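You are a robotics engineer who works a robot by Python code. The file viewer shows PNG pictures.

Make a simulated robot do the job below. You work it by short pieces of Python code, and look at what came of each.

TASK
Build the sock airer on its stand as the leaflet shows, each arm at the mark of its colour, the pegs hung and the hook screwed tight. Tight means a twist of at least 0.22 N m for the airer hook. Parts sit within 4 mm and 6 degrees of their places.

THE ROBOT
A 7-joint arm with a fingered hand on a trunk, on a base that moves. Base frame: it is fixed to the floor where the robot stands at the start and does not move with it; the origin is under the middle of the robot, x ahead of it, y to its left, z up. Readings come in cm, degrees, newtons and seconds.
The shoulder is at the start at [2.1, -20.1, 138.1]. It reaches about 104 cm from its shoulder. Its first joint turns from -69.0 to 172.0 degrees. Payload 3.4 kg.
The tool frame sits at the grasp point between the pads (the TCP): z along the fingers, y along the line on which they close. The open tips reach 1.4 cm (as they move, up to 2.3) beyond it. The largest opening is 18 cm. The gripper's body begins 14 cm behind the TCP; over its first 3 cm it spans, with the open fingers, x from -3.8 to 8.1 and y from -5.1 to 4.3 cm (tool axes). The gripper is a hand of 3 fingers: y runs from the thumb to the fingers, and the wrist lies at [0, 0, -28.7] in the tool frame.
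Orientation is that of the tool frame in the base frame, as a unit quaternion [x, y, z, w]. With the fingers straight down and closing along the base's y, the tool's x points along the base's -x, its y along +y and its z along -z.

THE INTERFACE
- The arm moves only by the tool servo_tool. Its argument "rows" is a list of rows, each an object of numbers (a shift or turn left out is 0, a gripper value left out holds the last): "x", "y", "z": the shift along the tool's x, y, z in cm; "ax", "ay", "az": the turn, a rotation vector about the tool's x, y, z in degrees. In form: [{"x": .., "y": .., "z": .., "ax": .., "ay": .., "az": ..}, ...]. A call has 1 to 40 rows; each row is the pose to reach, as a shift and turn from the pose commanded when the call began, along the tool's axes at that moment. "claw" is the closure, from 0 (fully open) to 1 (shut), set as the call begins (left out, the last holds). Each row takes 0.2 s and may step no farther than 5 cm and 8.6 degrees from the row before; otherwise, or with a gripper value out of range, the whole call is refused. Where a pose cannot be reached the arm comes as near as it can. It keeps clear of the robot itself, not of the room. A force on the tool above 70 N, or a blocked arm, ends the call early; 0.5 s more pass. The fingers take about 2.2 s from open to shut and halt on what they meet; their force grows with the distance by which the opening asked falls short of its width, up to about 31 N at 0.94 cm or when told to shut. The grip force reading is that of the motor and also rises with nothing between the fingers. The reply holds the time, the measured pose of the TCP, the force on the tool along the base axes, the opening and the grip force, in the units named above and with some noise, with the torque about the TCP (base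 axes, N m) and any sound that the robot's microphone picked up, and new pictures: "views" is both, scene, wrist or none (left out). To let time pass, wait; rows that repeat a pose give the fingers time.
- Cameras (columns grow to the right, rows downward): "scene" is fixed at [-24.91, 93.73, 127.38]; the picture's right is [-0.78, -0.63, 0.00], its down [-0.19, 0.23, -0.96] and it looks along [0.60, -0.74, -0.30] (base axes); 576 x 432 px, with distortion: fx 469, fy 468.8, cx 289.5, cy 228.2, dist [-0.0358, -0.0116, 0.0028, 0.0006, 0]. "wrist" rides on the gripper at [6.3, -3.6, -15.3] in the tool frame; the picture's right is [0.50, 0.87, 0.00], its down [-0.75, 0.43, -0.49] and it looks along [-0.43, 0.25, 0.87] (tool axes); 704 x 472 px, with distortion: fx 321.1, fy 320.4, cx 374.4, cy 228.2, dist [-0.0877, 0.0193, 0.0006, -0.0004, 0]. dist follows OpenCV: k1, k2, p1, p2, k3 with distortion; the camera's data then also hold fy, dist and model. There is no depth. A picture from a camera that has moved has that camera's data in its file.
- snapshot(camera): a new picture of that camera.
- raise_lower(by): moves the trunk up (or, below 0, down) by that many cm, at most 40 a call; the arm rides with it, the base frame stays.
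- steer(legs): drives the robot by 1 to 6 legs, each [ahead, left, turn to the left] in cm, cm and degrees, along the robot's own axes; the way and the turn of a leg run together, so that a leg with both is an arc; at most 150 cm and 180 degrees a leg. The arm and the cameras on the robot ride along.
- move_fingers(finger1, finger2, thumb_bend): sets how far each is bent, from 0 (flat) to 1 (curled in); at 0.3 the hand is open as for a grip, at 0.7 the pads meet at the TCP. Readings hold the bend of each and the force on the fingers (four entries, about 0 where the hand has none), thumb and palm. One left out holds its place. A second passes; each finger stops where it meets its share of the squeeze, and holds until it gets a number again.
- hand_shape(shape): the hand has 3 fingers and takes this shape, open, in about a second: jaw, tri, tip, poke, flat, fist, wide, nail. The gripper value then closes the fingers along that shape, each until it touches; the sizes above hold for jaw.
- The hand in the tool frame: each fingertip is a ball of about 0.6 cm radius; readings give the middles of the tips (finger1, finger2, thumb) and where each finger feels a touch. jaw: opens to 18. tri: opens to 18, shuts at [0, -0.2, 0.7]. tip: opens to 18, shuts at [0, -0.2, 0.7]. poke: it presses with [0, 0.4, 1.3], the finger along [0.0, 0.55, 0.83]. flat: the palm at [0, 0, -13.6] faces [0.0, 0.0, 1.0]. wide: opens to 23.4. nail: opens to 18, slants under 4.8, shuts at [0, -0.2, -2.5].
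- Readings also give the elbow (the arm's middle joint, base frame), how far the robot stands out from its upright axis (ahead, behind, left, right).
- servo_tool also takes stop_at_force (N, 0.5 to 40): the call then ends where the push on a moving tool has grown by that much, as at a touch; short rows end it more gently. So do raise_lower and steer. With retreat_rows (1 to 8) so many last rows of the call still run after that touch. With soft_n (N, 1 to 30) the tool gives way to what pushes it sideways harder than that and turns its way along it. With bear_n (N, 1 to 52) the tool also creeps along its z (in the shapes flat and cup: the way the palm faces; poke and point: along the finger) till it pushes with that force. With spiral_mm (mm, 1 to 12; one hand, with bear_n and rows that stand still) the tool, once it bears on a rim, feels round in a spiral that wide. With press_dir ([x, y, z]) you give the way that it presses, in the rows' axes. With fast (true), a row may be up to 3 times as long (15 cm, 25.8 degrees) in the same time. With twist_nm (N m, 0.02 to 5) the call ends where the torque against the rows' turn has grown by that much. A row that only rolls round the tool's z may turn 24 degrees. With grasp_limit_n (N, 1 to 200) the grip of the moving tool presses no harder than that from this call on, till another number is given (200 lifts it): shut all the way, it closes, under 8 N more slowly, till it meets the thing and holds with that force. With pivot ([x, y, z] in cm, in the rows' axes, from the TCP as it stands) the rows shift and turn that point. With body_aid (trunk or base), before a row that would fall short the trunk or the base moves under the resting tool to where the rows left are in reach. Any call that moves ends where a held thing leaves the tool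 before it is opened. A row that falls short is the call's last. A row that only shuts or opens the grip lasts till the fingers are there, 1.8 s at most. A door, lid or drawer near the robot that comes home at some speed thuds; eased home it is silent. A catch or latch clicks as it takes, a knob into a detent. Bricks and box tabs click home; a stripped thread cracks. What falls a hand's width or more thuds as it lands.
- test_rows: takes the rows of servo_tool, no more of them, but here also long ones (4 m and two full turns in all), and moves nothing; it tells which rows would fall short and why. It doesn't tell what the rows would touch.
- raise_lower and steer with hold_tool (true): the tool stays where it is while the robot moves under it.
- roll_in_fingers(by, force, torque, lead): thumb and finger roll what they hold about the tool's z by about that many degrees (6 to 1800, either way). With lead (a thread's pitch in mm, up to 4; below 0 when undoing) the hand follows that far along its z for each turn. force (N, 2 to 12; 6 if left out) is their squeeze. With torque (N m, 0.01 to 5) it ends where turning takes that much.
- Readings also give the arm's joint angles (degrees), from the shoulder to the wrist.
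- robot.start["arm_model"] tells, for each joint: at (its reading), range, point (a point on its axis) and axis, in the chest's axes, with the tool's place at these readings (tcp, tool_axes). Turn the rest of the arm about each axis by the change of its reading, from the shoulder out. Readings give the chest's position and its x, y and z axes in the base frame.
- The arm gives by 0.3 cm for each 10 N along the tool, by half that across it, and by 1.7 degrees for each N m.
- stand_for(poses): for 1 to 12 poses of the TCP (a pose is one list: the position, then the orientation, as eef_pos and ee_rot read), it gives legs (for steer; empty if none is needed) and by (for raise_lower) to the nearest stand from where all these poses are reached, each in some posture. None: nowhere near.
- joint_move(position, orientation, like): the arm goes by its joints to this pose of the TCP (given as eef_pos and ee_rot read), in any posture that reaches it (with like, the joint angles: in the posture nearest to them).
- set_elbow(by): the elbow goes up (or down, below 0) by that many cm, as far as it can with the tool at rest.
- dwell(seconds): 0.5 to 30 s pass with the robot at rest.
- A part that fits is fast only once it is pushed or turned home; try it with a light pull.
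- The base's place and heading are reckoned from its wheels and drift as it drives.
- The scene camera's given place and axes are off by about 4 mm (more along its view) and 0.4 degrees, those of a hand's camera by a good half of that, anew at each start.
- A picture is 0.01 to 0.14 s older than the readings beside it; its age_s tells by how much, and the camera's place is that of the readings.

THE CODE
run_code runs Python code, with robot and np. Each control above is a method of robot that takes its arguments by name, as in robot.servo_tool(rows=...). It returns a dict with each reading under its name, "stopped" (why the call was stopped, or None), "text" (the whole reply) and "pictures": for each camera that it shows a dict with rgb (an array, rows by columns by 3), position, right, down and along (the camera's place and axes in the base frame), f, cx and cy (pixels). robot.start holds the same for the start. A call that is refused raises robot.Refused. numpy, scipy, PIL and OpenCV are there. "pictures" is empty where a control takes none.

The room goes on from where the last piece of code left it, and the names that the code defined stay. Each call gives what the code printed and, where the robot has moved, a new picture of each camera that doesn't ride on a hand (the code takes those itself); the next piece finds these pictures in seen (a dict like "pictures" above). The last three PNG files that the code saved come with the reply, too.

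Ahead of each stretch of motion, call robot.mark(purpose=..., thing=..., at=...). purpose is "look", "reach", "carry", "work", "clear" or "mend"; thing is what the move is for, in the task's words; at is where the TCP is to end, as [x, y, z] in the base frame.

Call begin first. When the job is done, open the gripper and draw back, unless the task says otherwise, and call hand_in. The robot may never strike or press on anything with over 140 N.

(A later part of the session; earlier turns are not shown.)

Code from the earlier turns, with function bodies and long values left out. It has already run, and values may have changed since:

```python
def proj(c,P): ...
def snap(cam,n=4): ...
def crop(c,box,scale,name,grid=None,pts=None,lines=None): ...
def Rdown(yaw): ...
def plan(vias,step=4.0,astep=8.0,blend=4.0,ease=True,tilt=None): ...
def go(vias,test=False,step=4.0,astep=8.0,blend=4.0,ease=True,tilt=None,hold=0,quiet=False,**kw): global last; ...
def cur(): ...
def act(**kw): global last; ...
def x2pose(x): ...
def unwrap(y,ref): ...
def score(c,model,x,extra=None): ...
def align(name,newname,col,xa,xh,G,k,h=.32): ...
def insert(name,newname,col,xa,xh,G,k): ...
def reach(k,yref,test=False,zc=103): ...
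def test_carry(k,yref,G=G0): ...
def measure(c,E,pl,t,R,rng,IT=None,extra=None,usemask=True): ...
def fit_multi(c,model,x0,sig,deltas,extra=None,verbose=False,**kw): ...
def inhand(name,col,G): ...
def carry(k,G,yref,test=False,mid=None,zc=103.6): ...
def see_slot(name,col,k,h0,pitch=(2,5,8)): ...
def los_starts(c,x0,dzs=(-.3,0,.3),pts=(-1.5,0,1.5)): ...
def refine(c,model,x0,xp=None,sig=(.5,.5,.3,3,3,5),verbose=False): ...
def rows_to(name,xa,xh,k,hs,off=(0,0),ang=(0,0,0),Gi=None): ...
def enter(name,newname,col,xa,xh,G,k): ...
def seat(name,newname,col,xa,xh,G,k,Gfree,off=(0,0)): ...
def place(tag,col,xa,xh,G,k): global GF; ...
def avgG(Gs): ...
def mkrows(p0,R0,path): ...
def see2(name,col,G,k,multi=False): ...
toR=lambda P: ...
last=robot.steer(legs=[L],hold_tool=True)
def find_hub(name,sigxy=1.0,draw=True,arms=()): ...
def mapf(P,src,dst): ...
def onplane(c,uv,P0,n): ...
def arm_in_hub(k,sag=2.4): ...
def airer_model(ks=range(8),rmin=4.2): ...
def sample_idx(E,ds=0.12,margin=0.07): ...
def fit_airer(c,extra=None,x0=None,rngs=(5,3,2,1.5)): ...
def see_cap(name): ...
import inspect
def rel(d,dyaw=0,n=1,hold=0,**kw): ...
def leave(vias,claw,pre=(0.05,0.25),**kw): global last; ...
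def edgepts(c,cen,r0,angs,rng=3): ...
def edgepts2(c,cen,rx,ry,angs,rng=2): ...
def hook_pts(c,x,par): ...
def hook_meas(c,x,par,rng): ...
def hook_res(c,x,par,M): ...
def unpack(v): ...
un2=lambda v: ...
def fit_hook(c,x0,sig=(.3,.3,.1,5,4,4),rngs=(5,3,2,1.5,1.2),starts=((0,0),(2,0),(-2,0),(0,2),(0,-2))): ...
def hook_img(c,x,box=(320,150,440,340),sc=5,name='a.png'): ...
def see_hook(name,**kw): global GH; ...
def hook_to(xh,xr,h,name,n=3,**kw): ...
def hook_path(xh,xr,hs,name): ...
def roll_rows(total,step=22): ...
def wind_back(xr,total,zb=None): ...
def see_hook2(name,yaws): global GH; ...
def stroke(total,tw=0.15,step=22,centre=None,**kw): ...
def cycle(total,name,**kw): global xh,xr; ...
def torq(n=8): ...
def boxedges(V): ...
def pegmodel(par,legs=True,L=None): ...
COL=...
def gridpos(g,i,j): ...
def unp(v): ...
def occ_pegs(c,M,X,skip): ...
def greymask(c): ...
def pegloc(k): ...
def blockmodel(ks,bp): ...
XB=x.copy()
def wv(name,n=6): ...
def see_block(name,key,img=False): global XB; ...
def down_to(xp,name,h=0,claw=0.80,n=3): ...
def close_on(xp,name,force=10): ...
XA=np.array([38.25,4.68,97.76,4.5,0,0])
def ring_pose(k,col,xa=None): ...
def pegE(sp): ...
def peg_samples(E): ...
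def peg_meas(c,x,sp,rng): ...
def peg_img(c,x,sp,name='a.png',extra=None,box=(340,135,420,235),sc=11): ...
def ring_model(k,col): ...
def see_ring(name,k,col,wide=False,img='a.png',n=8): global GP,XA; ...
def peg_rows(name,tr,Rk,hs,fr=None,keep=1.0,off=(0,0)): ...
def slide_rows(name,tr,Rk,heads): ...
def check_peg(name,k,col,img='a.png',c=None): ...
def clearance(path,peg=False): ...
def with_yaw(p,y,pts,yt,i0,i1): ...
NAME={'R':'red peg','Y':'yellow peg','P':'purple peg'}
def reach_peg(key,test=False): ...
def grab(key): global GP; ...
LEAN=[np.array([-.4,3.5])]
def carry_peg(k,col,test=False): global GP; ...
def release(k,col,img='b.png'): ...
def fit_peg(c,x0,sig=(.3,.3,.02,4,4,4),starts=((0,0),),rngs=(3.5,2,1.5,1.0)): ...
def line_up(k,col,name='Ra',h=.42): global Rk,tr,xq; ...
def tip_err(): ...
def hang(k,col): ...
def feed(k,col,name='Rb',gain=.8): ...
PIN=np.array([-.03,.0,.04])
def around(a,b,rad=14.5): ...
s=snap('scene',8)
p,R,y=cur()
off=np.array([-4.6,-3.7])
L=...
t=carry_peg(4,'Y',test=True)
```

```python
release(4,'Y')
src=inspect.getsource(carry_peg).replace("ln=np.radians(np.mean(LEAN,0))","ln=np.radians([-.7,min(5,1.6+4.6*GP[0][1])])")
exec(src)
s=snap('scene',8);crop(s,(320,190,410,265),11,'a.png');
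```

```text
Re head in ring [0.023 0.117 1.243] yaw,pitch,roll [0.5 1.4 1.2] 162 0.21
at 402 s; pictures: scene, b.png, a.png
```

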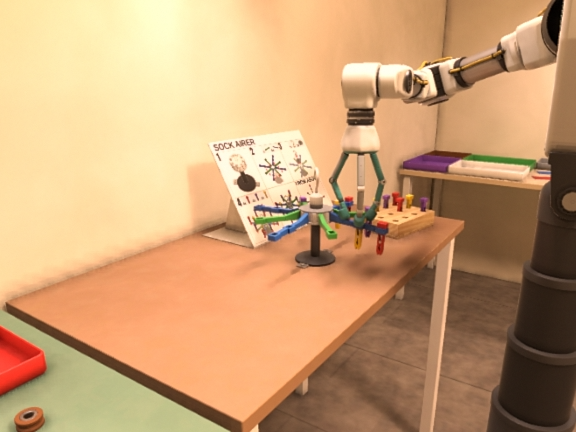

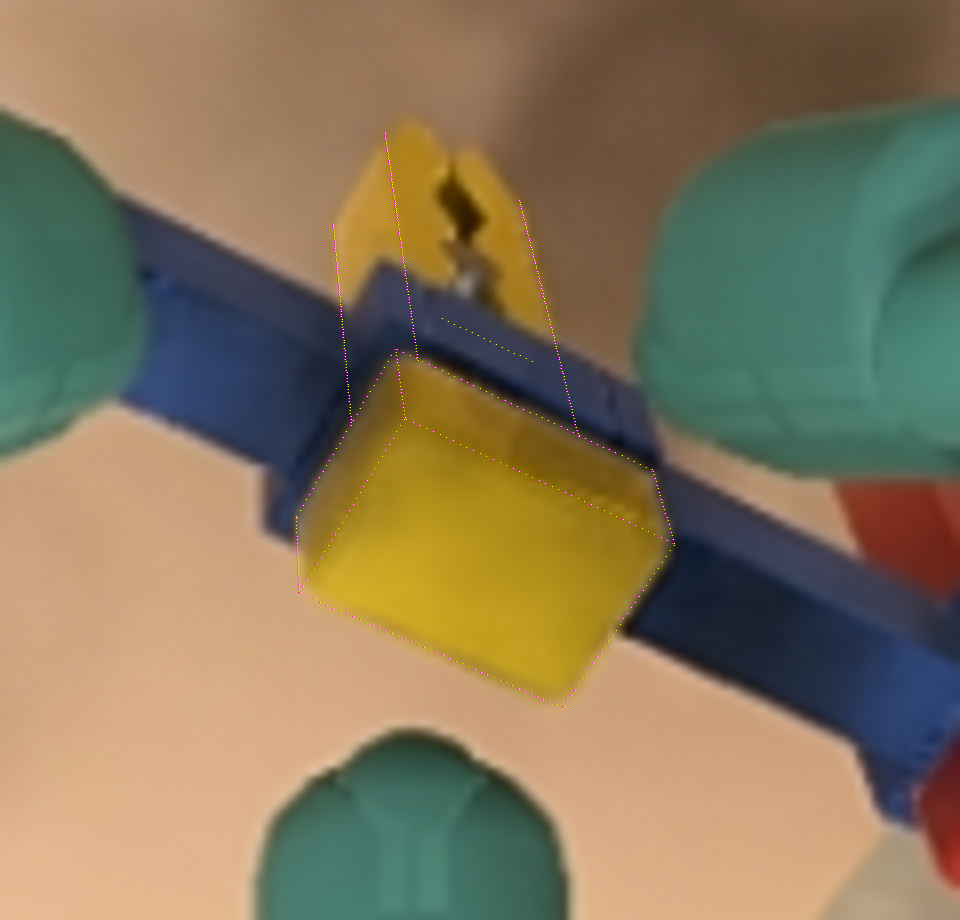

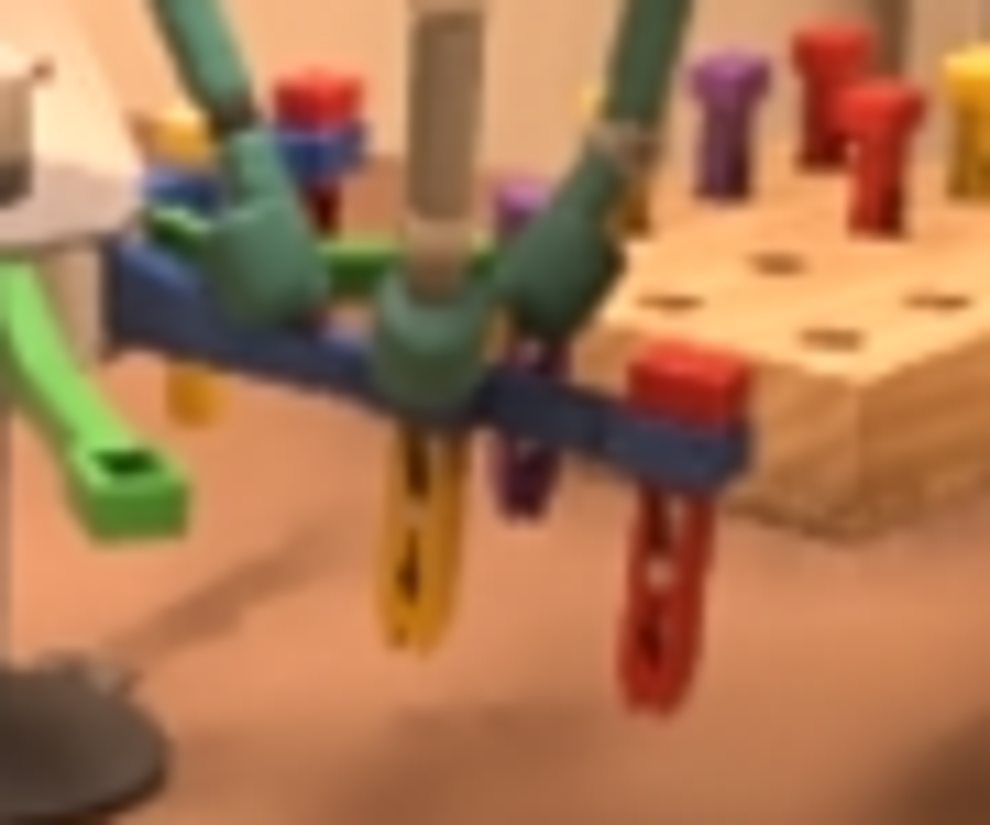

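```python
reach_peg((0,0));grab((0,0));t=carry_peg(3,'P',test=True)
if t.startswith('every'):
    carry_peg(3,'P');xq,tr,Rk=see_ring('Ra',3,'P',wide=True)
```

```text
gaps [ 1.9  4.1 26.9]
Ga block [ 35.173 -32.303  93.38   83.243   0.001   0.043] 1133 0.18 | peg in tool [0.015 0.051 2.121] yaw in tool 90.2
Gb block [ 35.362 -32.192  93.325  83.303   0.069   0.046] 1175 0.18 | peg in tool [0.04  0.036 0.179] yaw in tool 90.2
Gc block [ 35.36  -32.187  93.321  83.312   0.054   0.048] 1039 0.18 | peg in tool [0.053 0.039 0.189] yaw in tool 90.2
touch [[0.77, 0.72, 0.72], [-0.74, 0.61, 0.68], [0.01, -0.75, 0.66]] [6.8, 7.0, 0.0, 0.1, 6.7, 0.1] [1.1, 0.4, -0.1]
gaps [ 5.3  1.6 26.6] tilt [-1.1 -0.7 -0. ]
20 rows: every row is in reach
gaps [ 5.3  1.6 26.6] tilt [-1.1 -0.7 -0. ]
stopped: None | eef_pos: [27.94, 13.85, 105.28] | ee_rot: [-0.418, 0.908, 0.014, 0.0] | wrist_force: [0.4, 0.1, 0.1] | wrist_torque: [0.01, -0.02, 0.01] | opening: 1.52 | grip_force: 10.3 | finger forces: [9.8, 10.3, 0.0, 0.0, 5.3, 0.0] | fingertips: [[1.21, 0.71, 0.58], [-1.03, 0.77, 0.72], [0.06, -1.05, 0.51]] | joint angles: [76.2, 17.9, -82.8, 118.1, 79.5, -97.3, -31.0]
Ra peg score 60 in tool [-0.111  0.681  0.195] lean [-2.3  4.1] | airer [38.26   4.814 97.795  4.517] 1173 0.17 arm 223 0.08 ring-vs-airer [-0.02  0.01 -0.  ]
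   tip in ring [ 0.397 -0.055  1.319] head [ 0.449 -0.267  8.766] yaw,pitch,roll [-0.9  0.4  1.6]
at 413 s; pictures: scene, a.png
```

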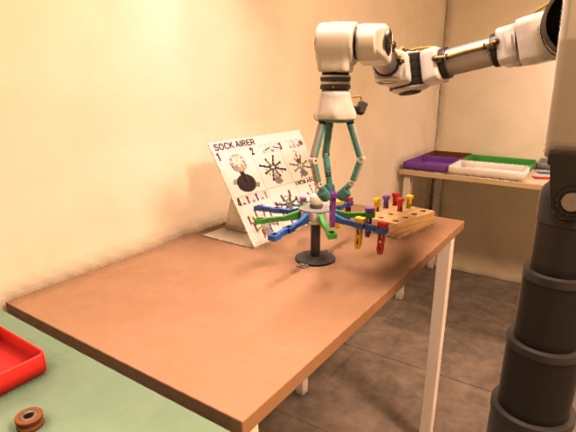

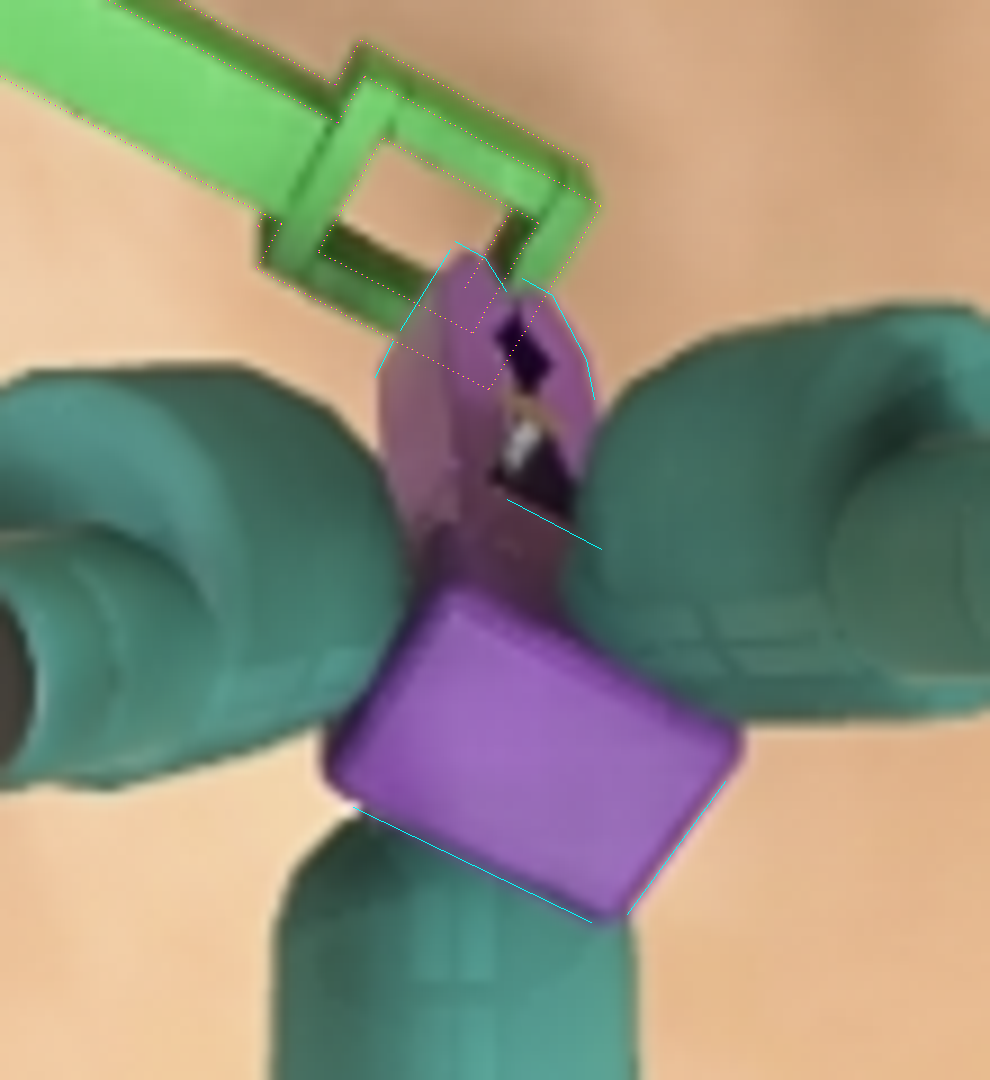

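```python
hang(3,'P')
```

```text
Rb peg score 60 in tool [-0.098  0.687  0.193] lean [-2.1  4.1] | airer [38.307  4.586 97.675  4.547] 1029 0.16 arm 208 0.08 ring-vs-airer [-0.01  0.   -0.  ]
   tip in ring [-0.011  0.044  0.351] head [ 0.046 -0.058  7.8  ] yaw,pitch,roll [-0.2  0.4  0.8]
stopped: None | eef_pos: [28.39, 13.28, 97.75] | ee_rot: [-0.422, 0.906, 0.015, 0.006] | wrist_force: [-0.6, 0.4, 0.7] | wrist_torque: [-0.01, 0.0, 0.0] | opening: 1.39 | grip_force: 9.8 | finger forces: [10.3, 10.6, 0.0, 0.1, 4.3, 0.0] | fingertips: [[1.21, 0.71, 0.58], [-1.03, 0.77, 0.72], [0.0, -1.01, 0.65]] | joint angles: [70.4, 19.4, -88.4, 116.1, 70.5, -91.9, -34.2]
[[0.75, 0.83, 0.66], [-0.79, 0.75, 0.76], [0.01, -0.58, 0.86]]
at 418 s; pictures: scene, b.png, a.png
```

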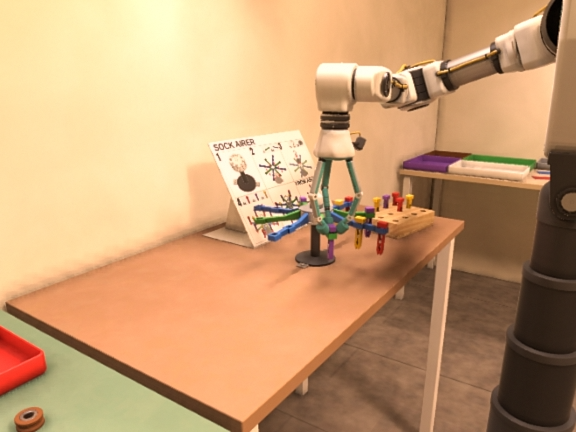

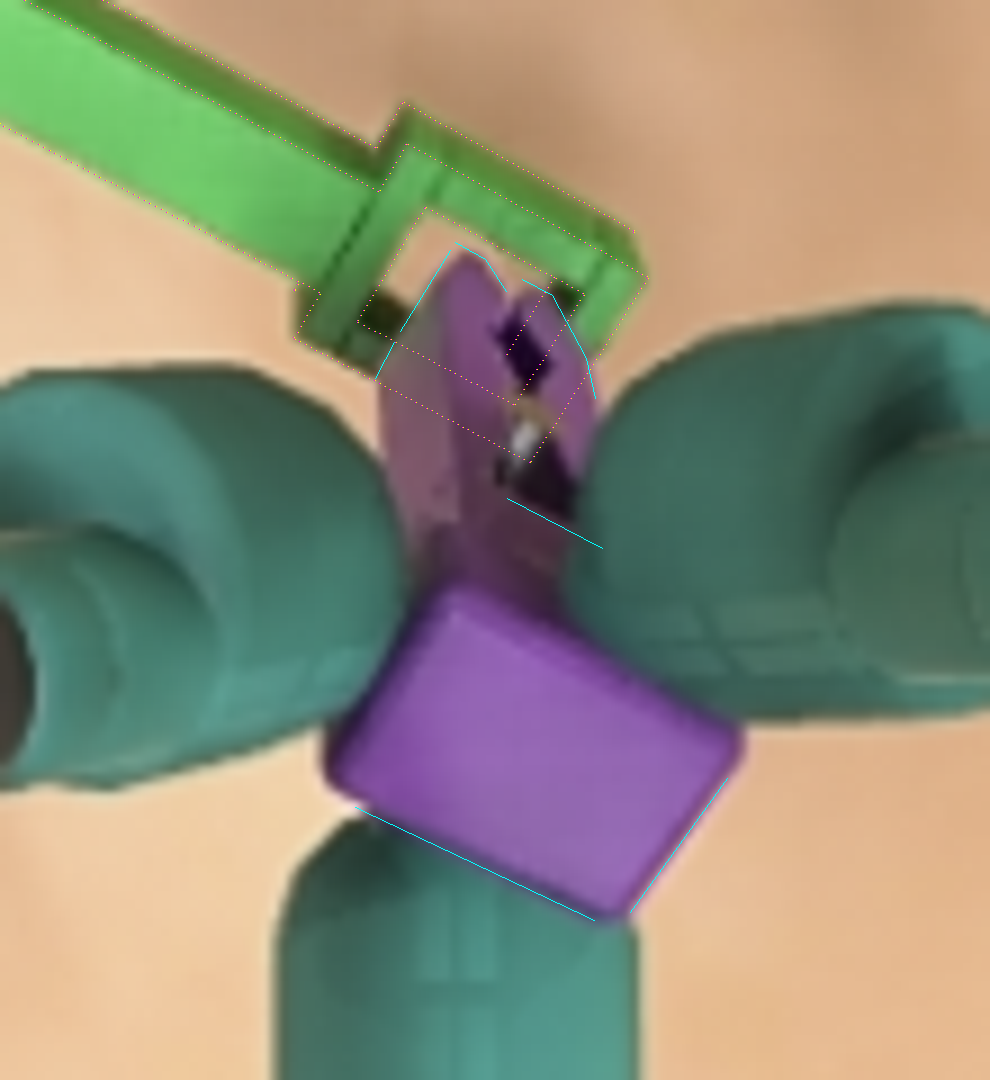

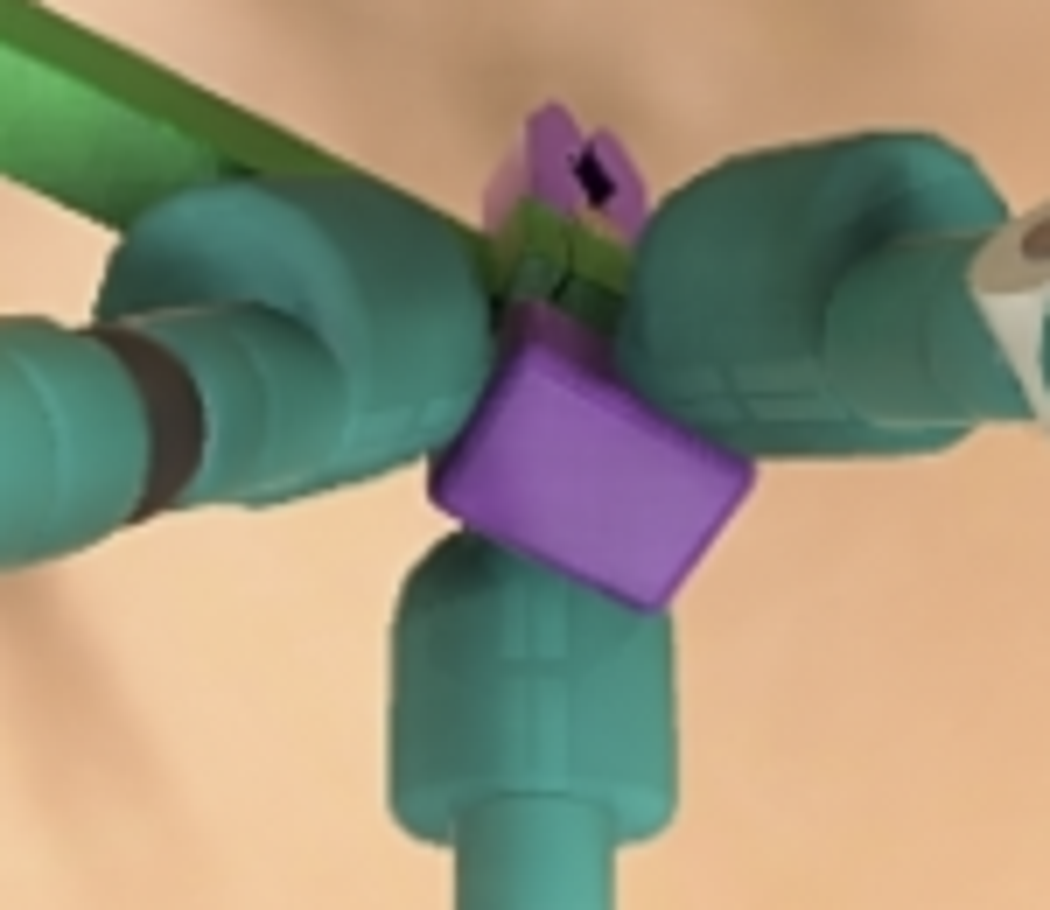

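```python
release(3,'P')
reach_peg((1,1));grab((1,1));t=carry_peg(2,'R',test=True)
if t.startswith('every'):
    carry_peg(2,'R');xq,tr,Rk=see_ring('Ra',2,'R',wide=True)
```

```text
Re head in ring [ 0.138 -0.046  0.955] yaw,pitch,roll [0.6 0.9 0.3] 122 0.23
gaps [ 3.3  4.1 21.8]
Ga block [ 35.298 -32.262  93.338  83.38    0.079   0.009] 1059 0.13 | peg in tool [0.353 0.098 1.989] yaw in tool 90.1
Gb block [ 35.229 -32.13   93.347  83.314  -0.025  -0.003] 1119 0.13 | peg in tool [-0.198 -0.132  0.047] yaw in tool 90.1
Gc block [ 35.235 -32.134  93.338  83.313  -0.026  -0.033] 997 0.12 | peg in tool [-0.185 -0.161  0.094] yaw in tool 90.1
touch [[0.96, 0.81, 0.66], [-0.54, 0.59, 0.82], [0.04, -0.83, 0.75]] [3.9, 4.8, 0.0, 0.0, 4.7, 0.0] [0.4, -0.2, 0.0]
gaps [ 4.2  1.4 21.7] tilt [-0.8 -0.7 -0. ]
23 rows: every row is in reach
gaps [ 4.2  1.4 21.7] tilt [-0.8 -0.7 -0. ]
stopped: None | eef_pos: [37.05, 21.57, 104.7] | ee_rot: [-0.038, 0.999, 0.009, 0.006] | wrist_force: [0.6, 1.0, -0.1] | wrist_torque: [0.0, -0.01, -0.03] | opening: 1.63 | grip_force: 6.9 | finger forces: [6.7, 7.5, 0.0, 0.0, 3.8, 0.0] | fingertips: [[1.36, 0.95, 0.59], [-1.0, 0.56, 0.63], [-0.06, -1.09, 0.62]] | joint angles: [78.5, 5.7, -83.4, 91.8, 77.5, -94.7, 0.3]
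Ra peg score 60 in tool [0.103 0.557 0.097] lean [0.5 5.4] | airer [38.291  4.673 97.705  4.458] 1126 0.17 arm 352 0.11 ring-vs-airer [-0.02  0.    0.03]
   tip in ring [-0.191 -0.285  0.948] head [ 0.063 -0.149  8.393] yaw,pitch,roll [ 3.   2.  -0.9]
at 432 s; pictures: scene, b.png, a.png
```

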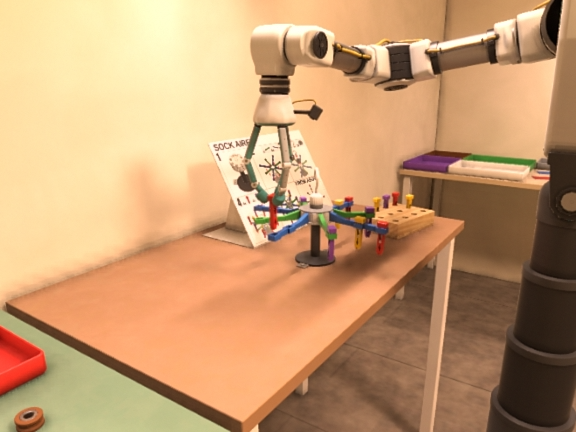

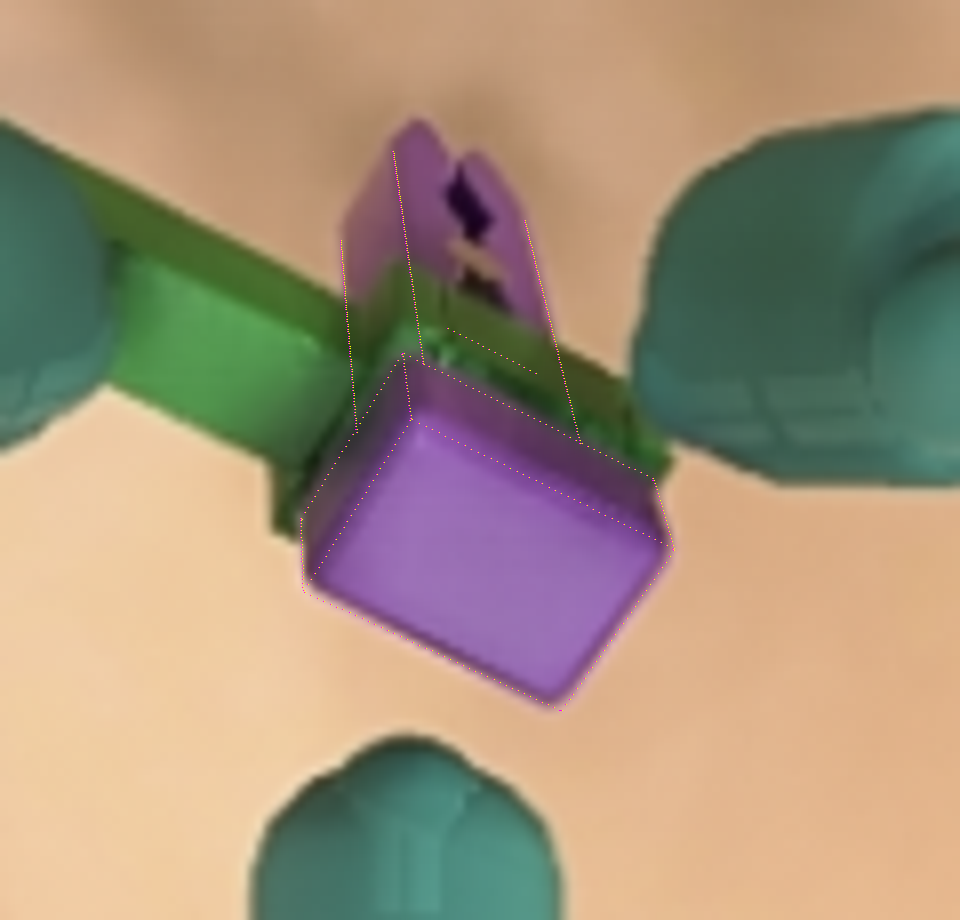

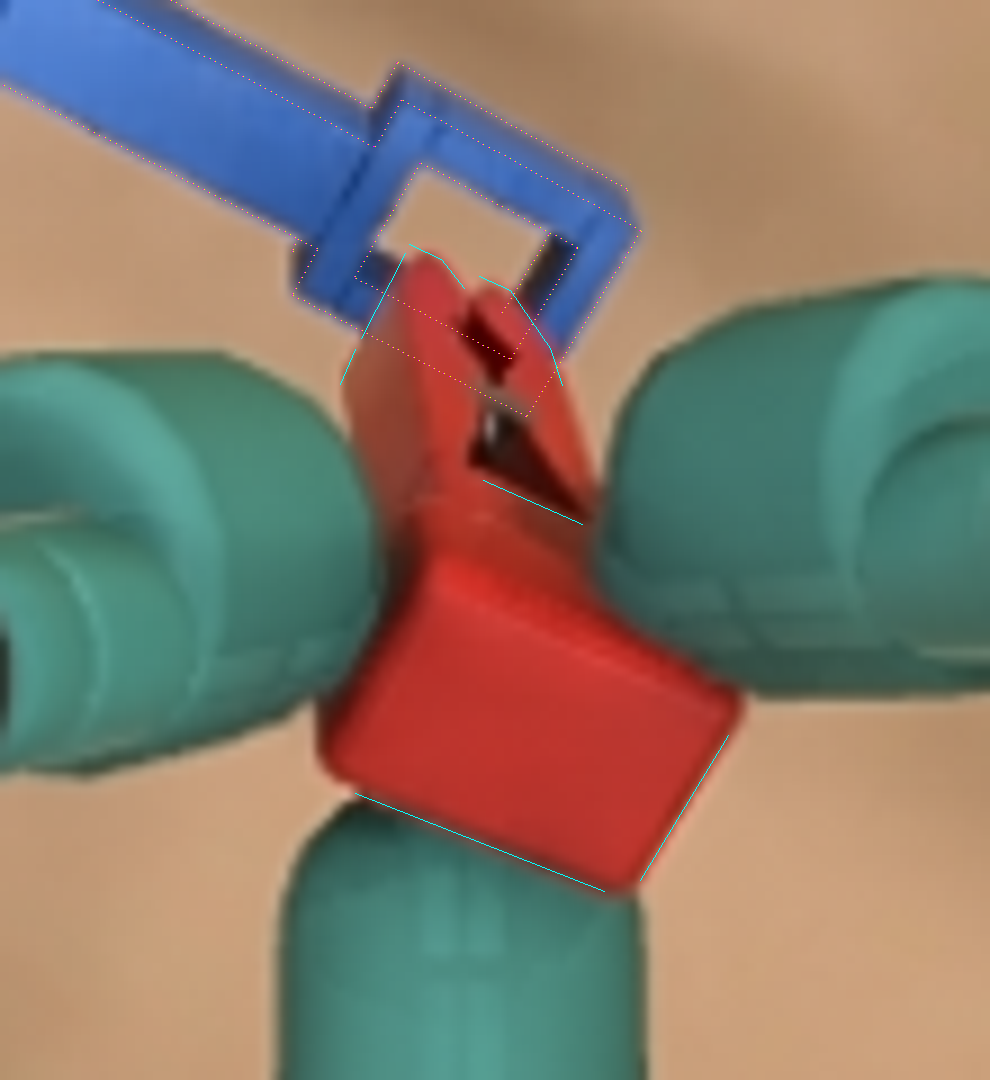

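```python
hang(2,'R')
```

```text
Rb peg score 53 in tool [0.105 0.555 0.095] lean [0.6 5.3] | airer [38.279  4.694 97.798  4.512] 1137 0.17 arm 345 0.1 ring-vs-airer [-0.01  0.    0.01]
   tip in ring [-0.117 -0.13   0.469] head [ 0.049 -0.043  7.916] yaw,pitch,roll [ 1.1  1.3 -0.6]
stopped: None | eef_pos: [36.84, 21.26, 97.65] | ee_rot: [-0.025, 1.0, 0.015, 0.003] | wrist_force: [1.0, 0.8, 1.2] | wrist_torque: [-0.03, -0.03, -0.03] | opening: 1.61 | grip_force: 6.3 | finger forces: [7.0, 7.9, 0.1, 0.0, 4.4, 0.0] | fingertips: [[1.36, 0.95, 0.59], [-1.0, 0.56, 0.63], [-0.03, -1.12, 0.7]] | joint angles: [72.8, 6.3, -86.8, 90.2, 72.2, -89.6, 0.4]
[[1.02, 0.86, 0.58], [-0.56, 0.58, 0.74], [0.03, -0.83, 0.93]]
at 436 s; pictures: scene, b.png, a.png
```

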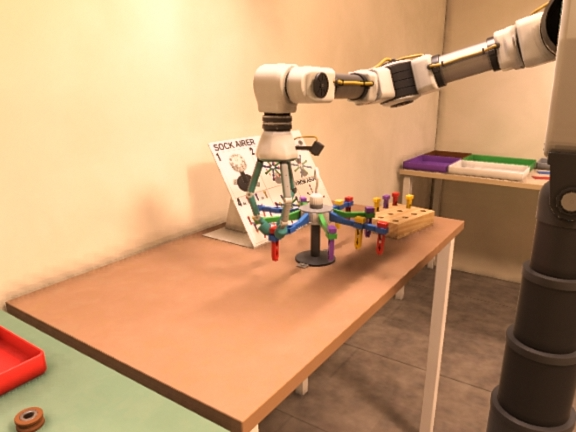

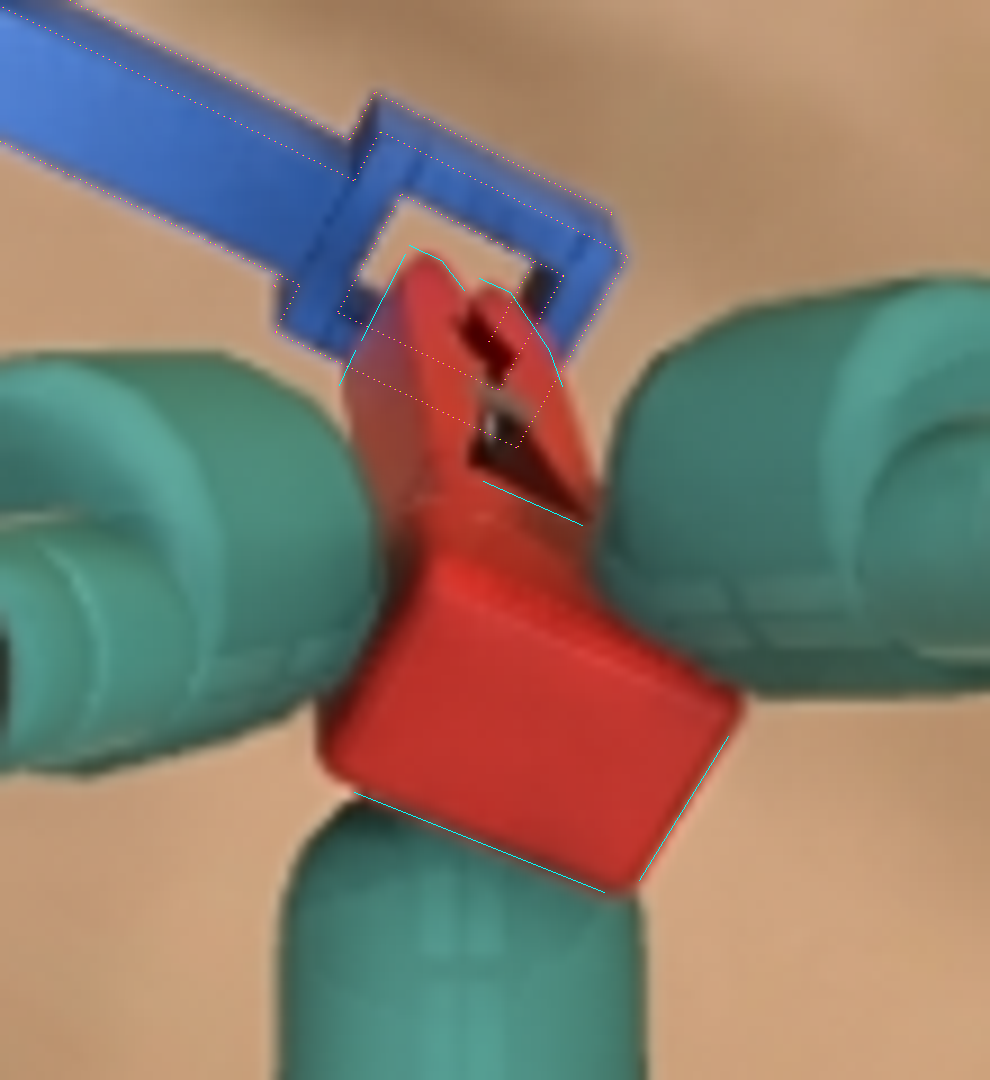

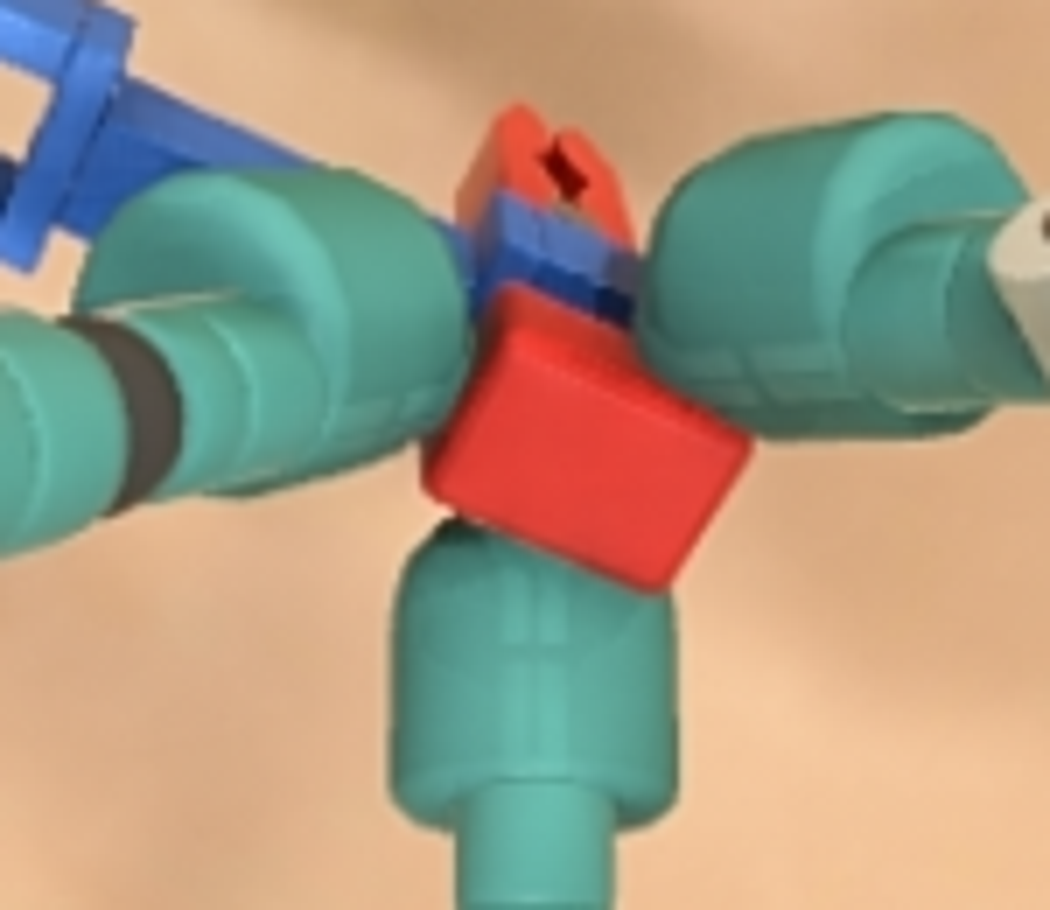

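```python
release(2,'R')
reach_peg((1,0));grab((1,0));t=carry_peg(2,'Y',test=True)
if t.startswith('every'):
    carry_peg(2,'Y');xq,tr,Rk=see_ring('Ra',2,'Y',wide=True)
```

```text
Re head in ring [0.064 0.018 0.947] yaw,pitch,roll [ 0.3  0.4 -0. ] 117 0.15
gaps [ 2.7  4.  22.7]
Ga block [ 35.155 -32.244  93.352  83.222   0.08    0.097] 1040 0.14 | peg in tool [ 0.141 -0.367  1.872] yaw in tool 90.2
Gb block [ 35.246 -32.146  93.358  83.303   0.035   0.125] 1072 0.15 | peg in tool [-0.181  0.029  0.044] yaw in tool 90.2
Gc block [ 35.241 -32.153  93.361  83.297  -0.006   0.096] 937 0.15 | peg in tool [-0.177  0.037  0.058] yaw in tool 90.2
touch [[0.81, 0.73, 0.56], [-0.83, 0.76, 0.66], [-0.01, -0.85, 0.61]] [7.5, 7.6, 0.0, 0.1, 7.9, 0.0] [0.9, -0.2, -0.4]
gaps [ 2.4  1.5 22.5] tilt [-0.7 -0.7 -0. ]
23 rows: every row is in reach
gaps [ 2.4  1.5 22.5] tilt [-0.7 -0.7 -0. ]
stopped: None | eef_pos: [37.76, 16.06, 104.96] | ee_rot: [-0.038, 0.999, 0.004, 0.005] | wrist_force: [-0.1, 0.4, -0.3] | wrist_torque: [0.02, 0.03, 0.0] | opening: 1.77 | grip_force: 9.7 | finger forces: [9.1, 9.3, 0.0, 0.0, 5.9, 0.1] | fingertips: [[1.13, 0.69, 0.66], [-1.22, 0.66, 0.71], [-0.04, -1.3, 0.59]] | joint angles: [78.1, 13.1, -82.3, 98.9, 78.3, -96.1, -0.2]
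Ra peg score 61 in tool [-0.152  0.388  0.059] lean [-0.5  2.9] | airer [38.351  4.724 97.782  4.535] 1005 0.19 arm 205 0.14 ring-vs-airer [-0.02  0.    0.02]
   tip in ring [-0.175 -0.647  1.173] head [-0.196 -0.702  8.623] yaw,pitch,roll [ 2.  -0.2  0.4]
at 451 s; pictures: scene, b.png, a.png
```

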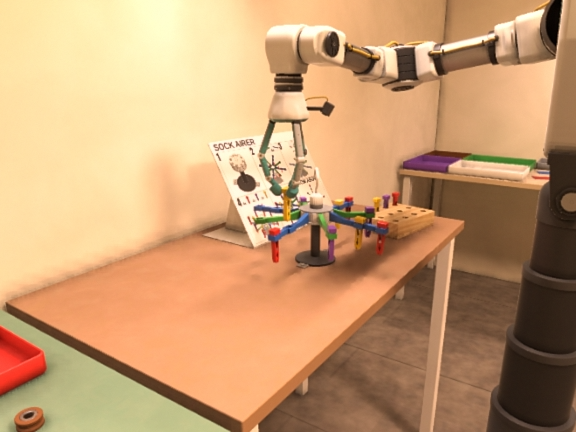

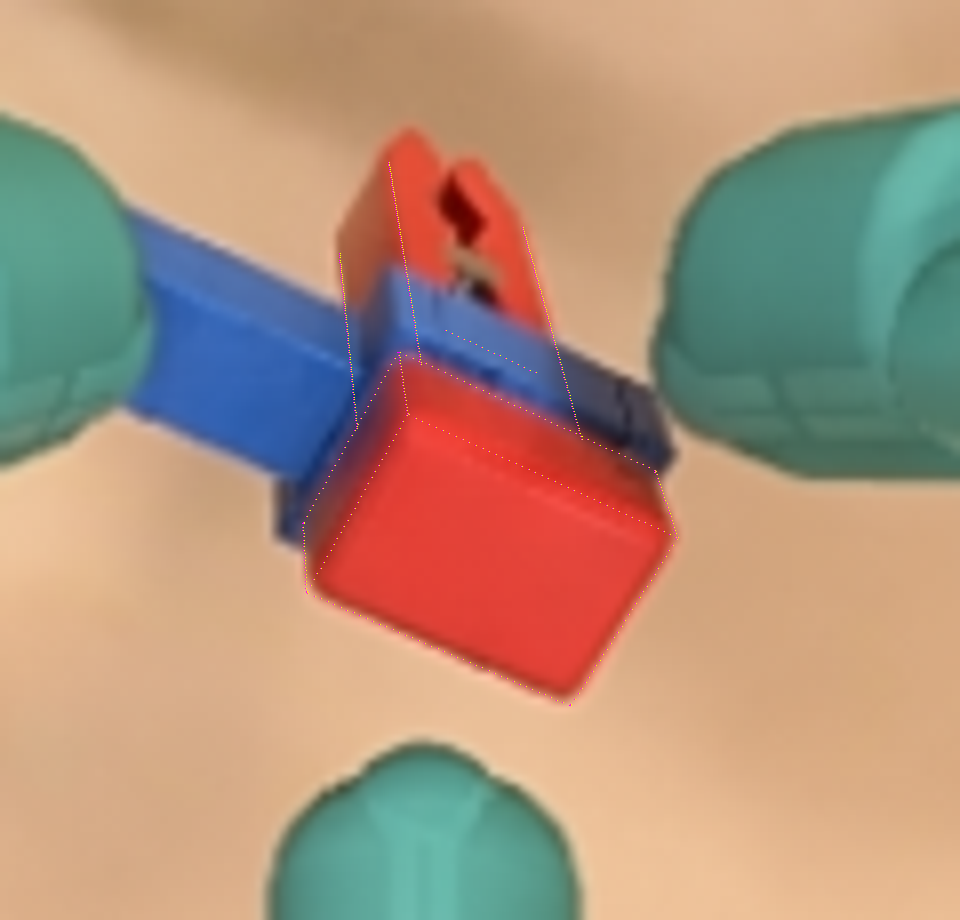

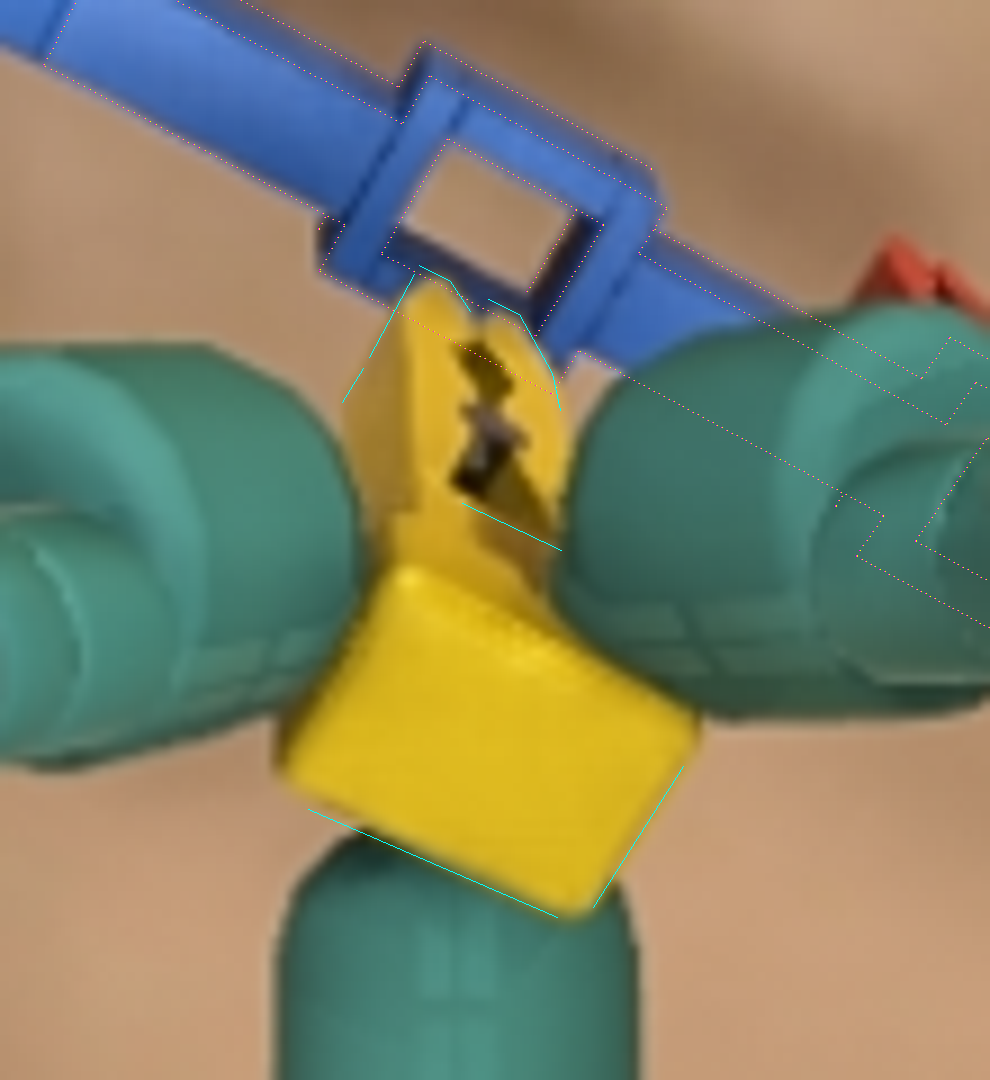

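```python
hang(2,'Y')
```

```text
Rb peg score 53 in tool [-0.147  0.387  0.057] lean [-0.7  2.9] | airer [38.223  4.729 97.791  4.537] 973 0.2 arm 171 0.1 ring-vs-airer [-0.02  0.01  0.  ]
   tip in ring [ 0.071 -0.148  0.47 ] head [ 0.071 -0.181  7.92 ] yaw,pitch,roll [ 0.5 -0.   0.3]
stopped: stopped in row 13: the force on the tool changed by as much as was asked; the commanded pose now lies on the row's line, as far along as the tool got | eef_pos: [37.02, 15.93, 97.82] | ee_rot: [-0.029, 1.0, 0.003, 0.008] | wrist_force: [1.6, 0.0, 2.4] | wrist_torque: [-0.02, -0.02, 0.01] | opening: 1.76 | grip_force: 10.0 | finger forces: [9.7, 10.3, 0.0, 0.0, 6.8, 0.0] | fingertips: [[1.07, 0.71, 0.77], [-1.22, 0.66, 0.71], [-0.04, -1.23, 0.63]] | joint angles: [73.1, 13.3, -87.4, 98.3, 72.3, -90.9, 0.9]
STOPPED
at 456 s; pictures: scene, b.png
```

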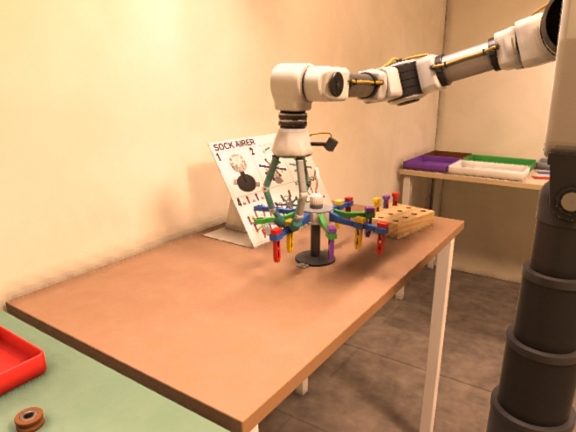

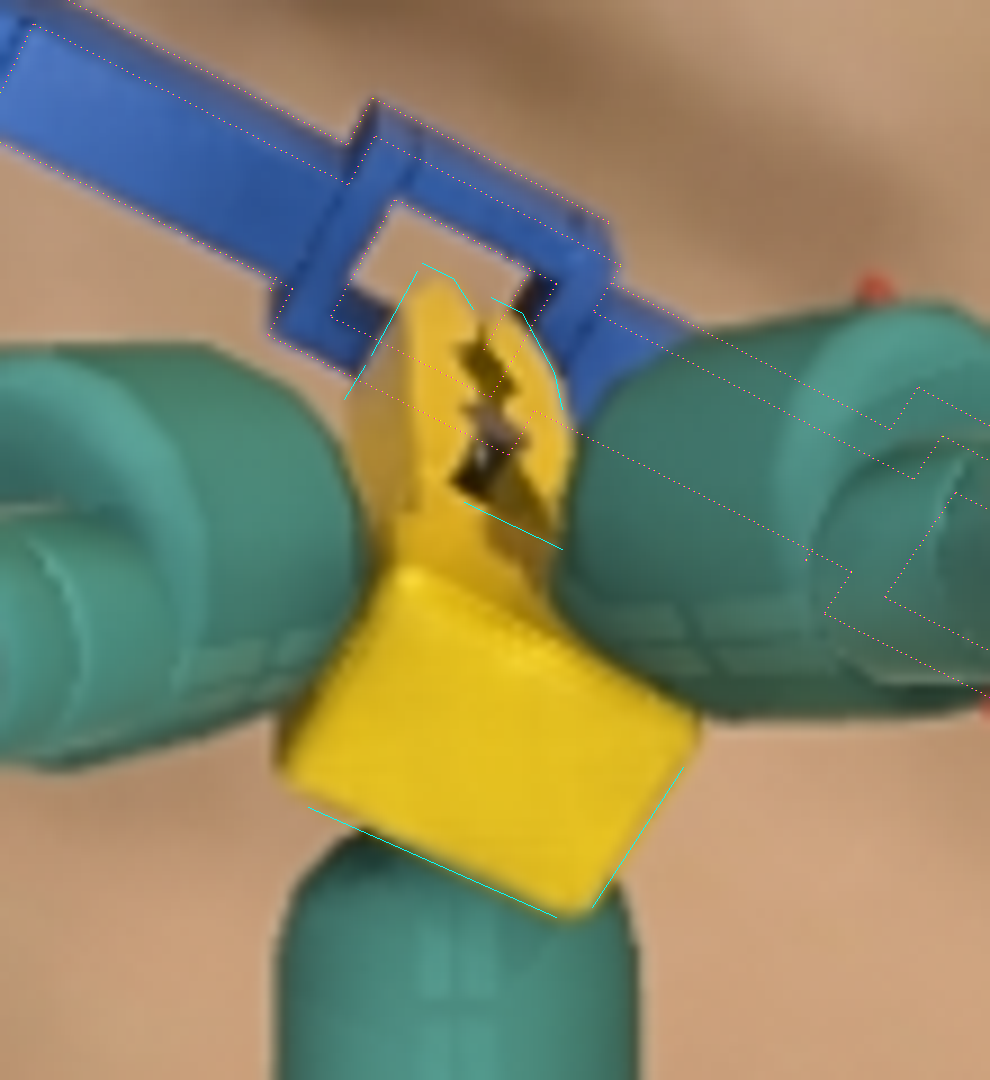

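```python
def feed(k,col,name='Rb',gain=.85):
    h0=tip_err()[2]
    hs=[h0-.12]+[h for h in (.15,-.05,-.3,-.7,-1.4,-2.3,-3.3,-4.3,-5.2,-5.7,-5.92,-6.03) if h<h0-.2]
    fr=[gain if h>-.5 else 1 for h in hs]
    act(rows=peg_rows(name,tr,Rk,hs,fr,keep=0),stop_at_force=3)
    return last['stopped']
release(2,'Y')
reach_peg((2,1),test=True)
```

```text
Re head in ring [0.04  0.103 1.206] yaw,pitch,roll [0.1 0.2 0.2] 158 0.25
gaps [ 0.5  4.  17.6]
19 rows: every row is in reach
at 458 s; pictures: scene, b.png
```

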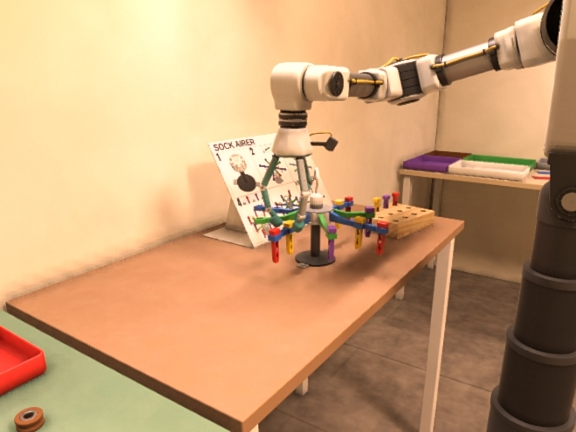

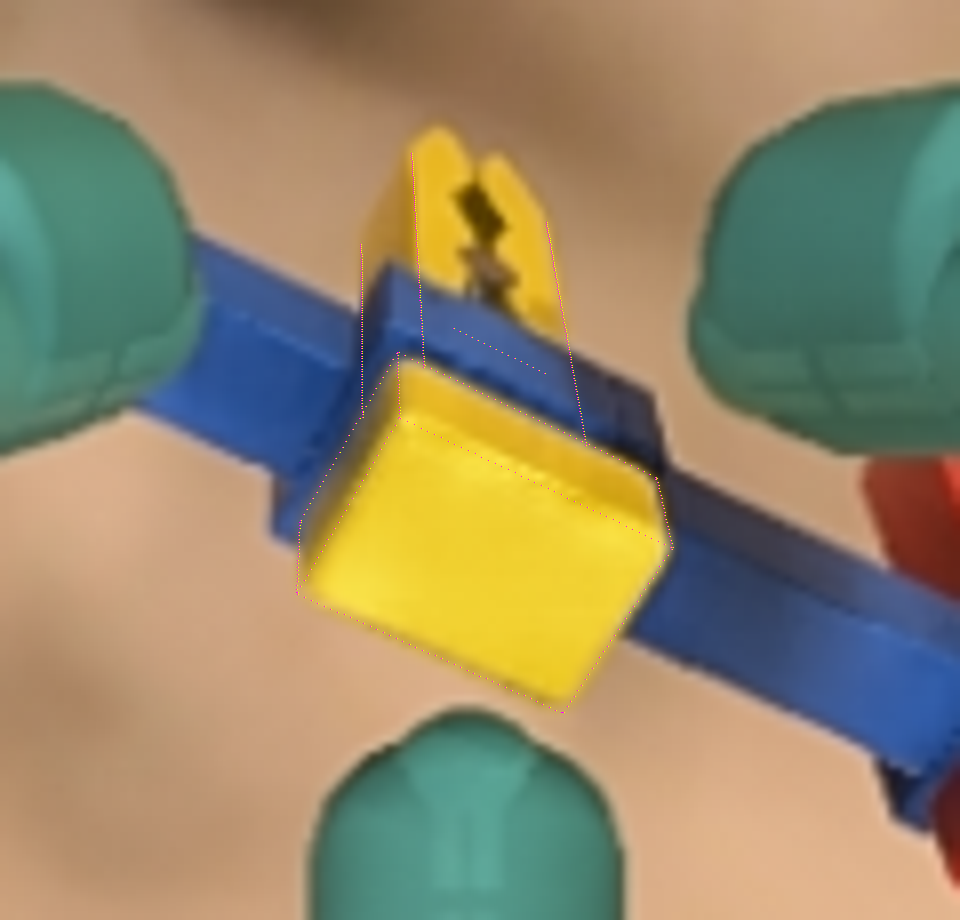

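```python
def reach_over(key,pts_mid,test=False,bl=5):
    p,R,y=cur();t,Rb=x2pose(XB);tg=t+Rb@pegloc(key)-Rdown(173.4)@PIN;tg[2]=95.7
    pts=pts_mid(p)+[(tg[0],tg[1],102),tuple(tg)]
    vias=with_yaw(p,y,pts,173.4,1,len(pts)-1)
    path,_=plan(vias,blend=bl);g=clearance([q for q in path if np.linalg.norm(q[0][:2]-p[:2])>.8]);print('gaps',g)
    if test: return go(vias,test=True,blend=bl)
    assert g.min()>1.5
    robot.mark(purpose='reach',thing=NAME[COL[key]],at=[float(tg[0]),float(tg[1]),93.5])
    go(vias,blend=bl,quiet=True)
mid=lambda p:[(p[0],p[1]+.3,111.5),(p[0]+1,0,112.5)]
t=reach_over((2,1),mid,test=True,bl=4)
if t.startswith('every'):
    reach_over((2,1),mid,bl=4);grab((2,1));t=carry_peg(1,'P',test=True)
```

```text
gaps [-1.   8.5 17.6]
20 rows: every row is in reach
gaps [-1.   8.5 17.6]
Traceback (most recent call last):
  File "code170", line 13, in <module>
    reach_over((2,1),mid,bl=4);grab((2,1));t=carry_peg(1,'P',test=True)
    ~~~~~~~~~~^^^^^^^^^^^^^^^^
  File "code170", line 7, in reach_over
    assert g.min()>1.5
           ^^^^^^^^^^^
AssertionError
at 458 s; pictures: scene
```

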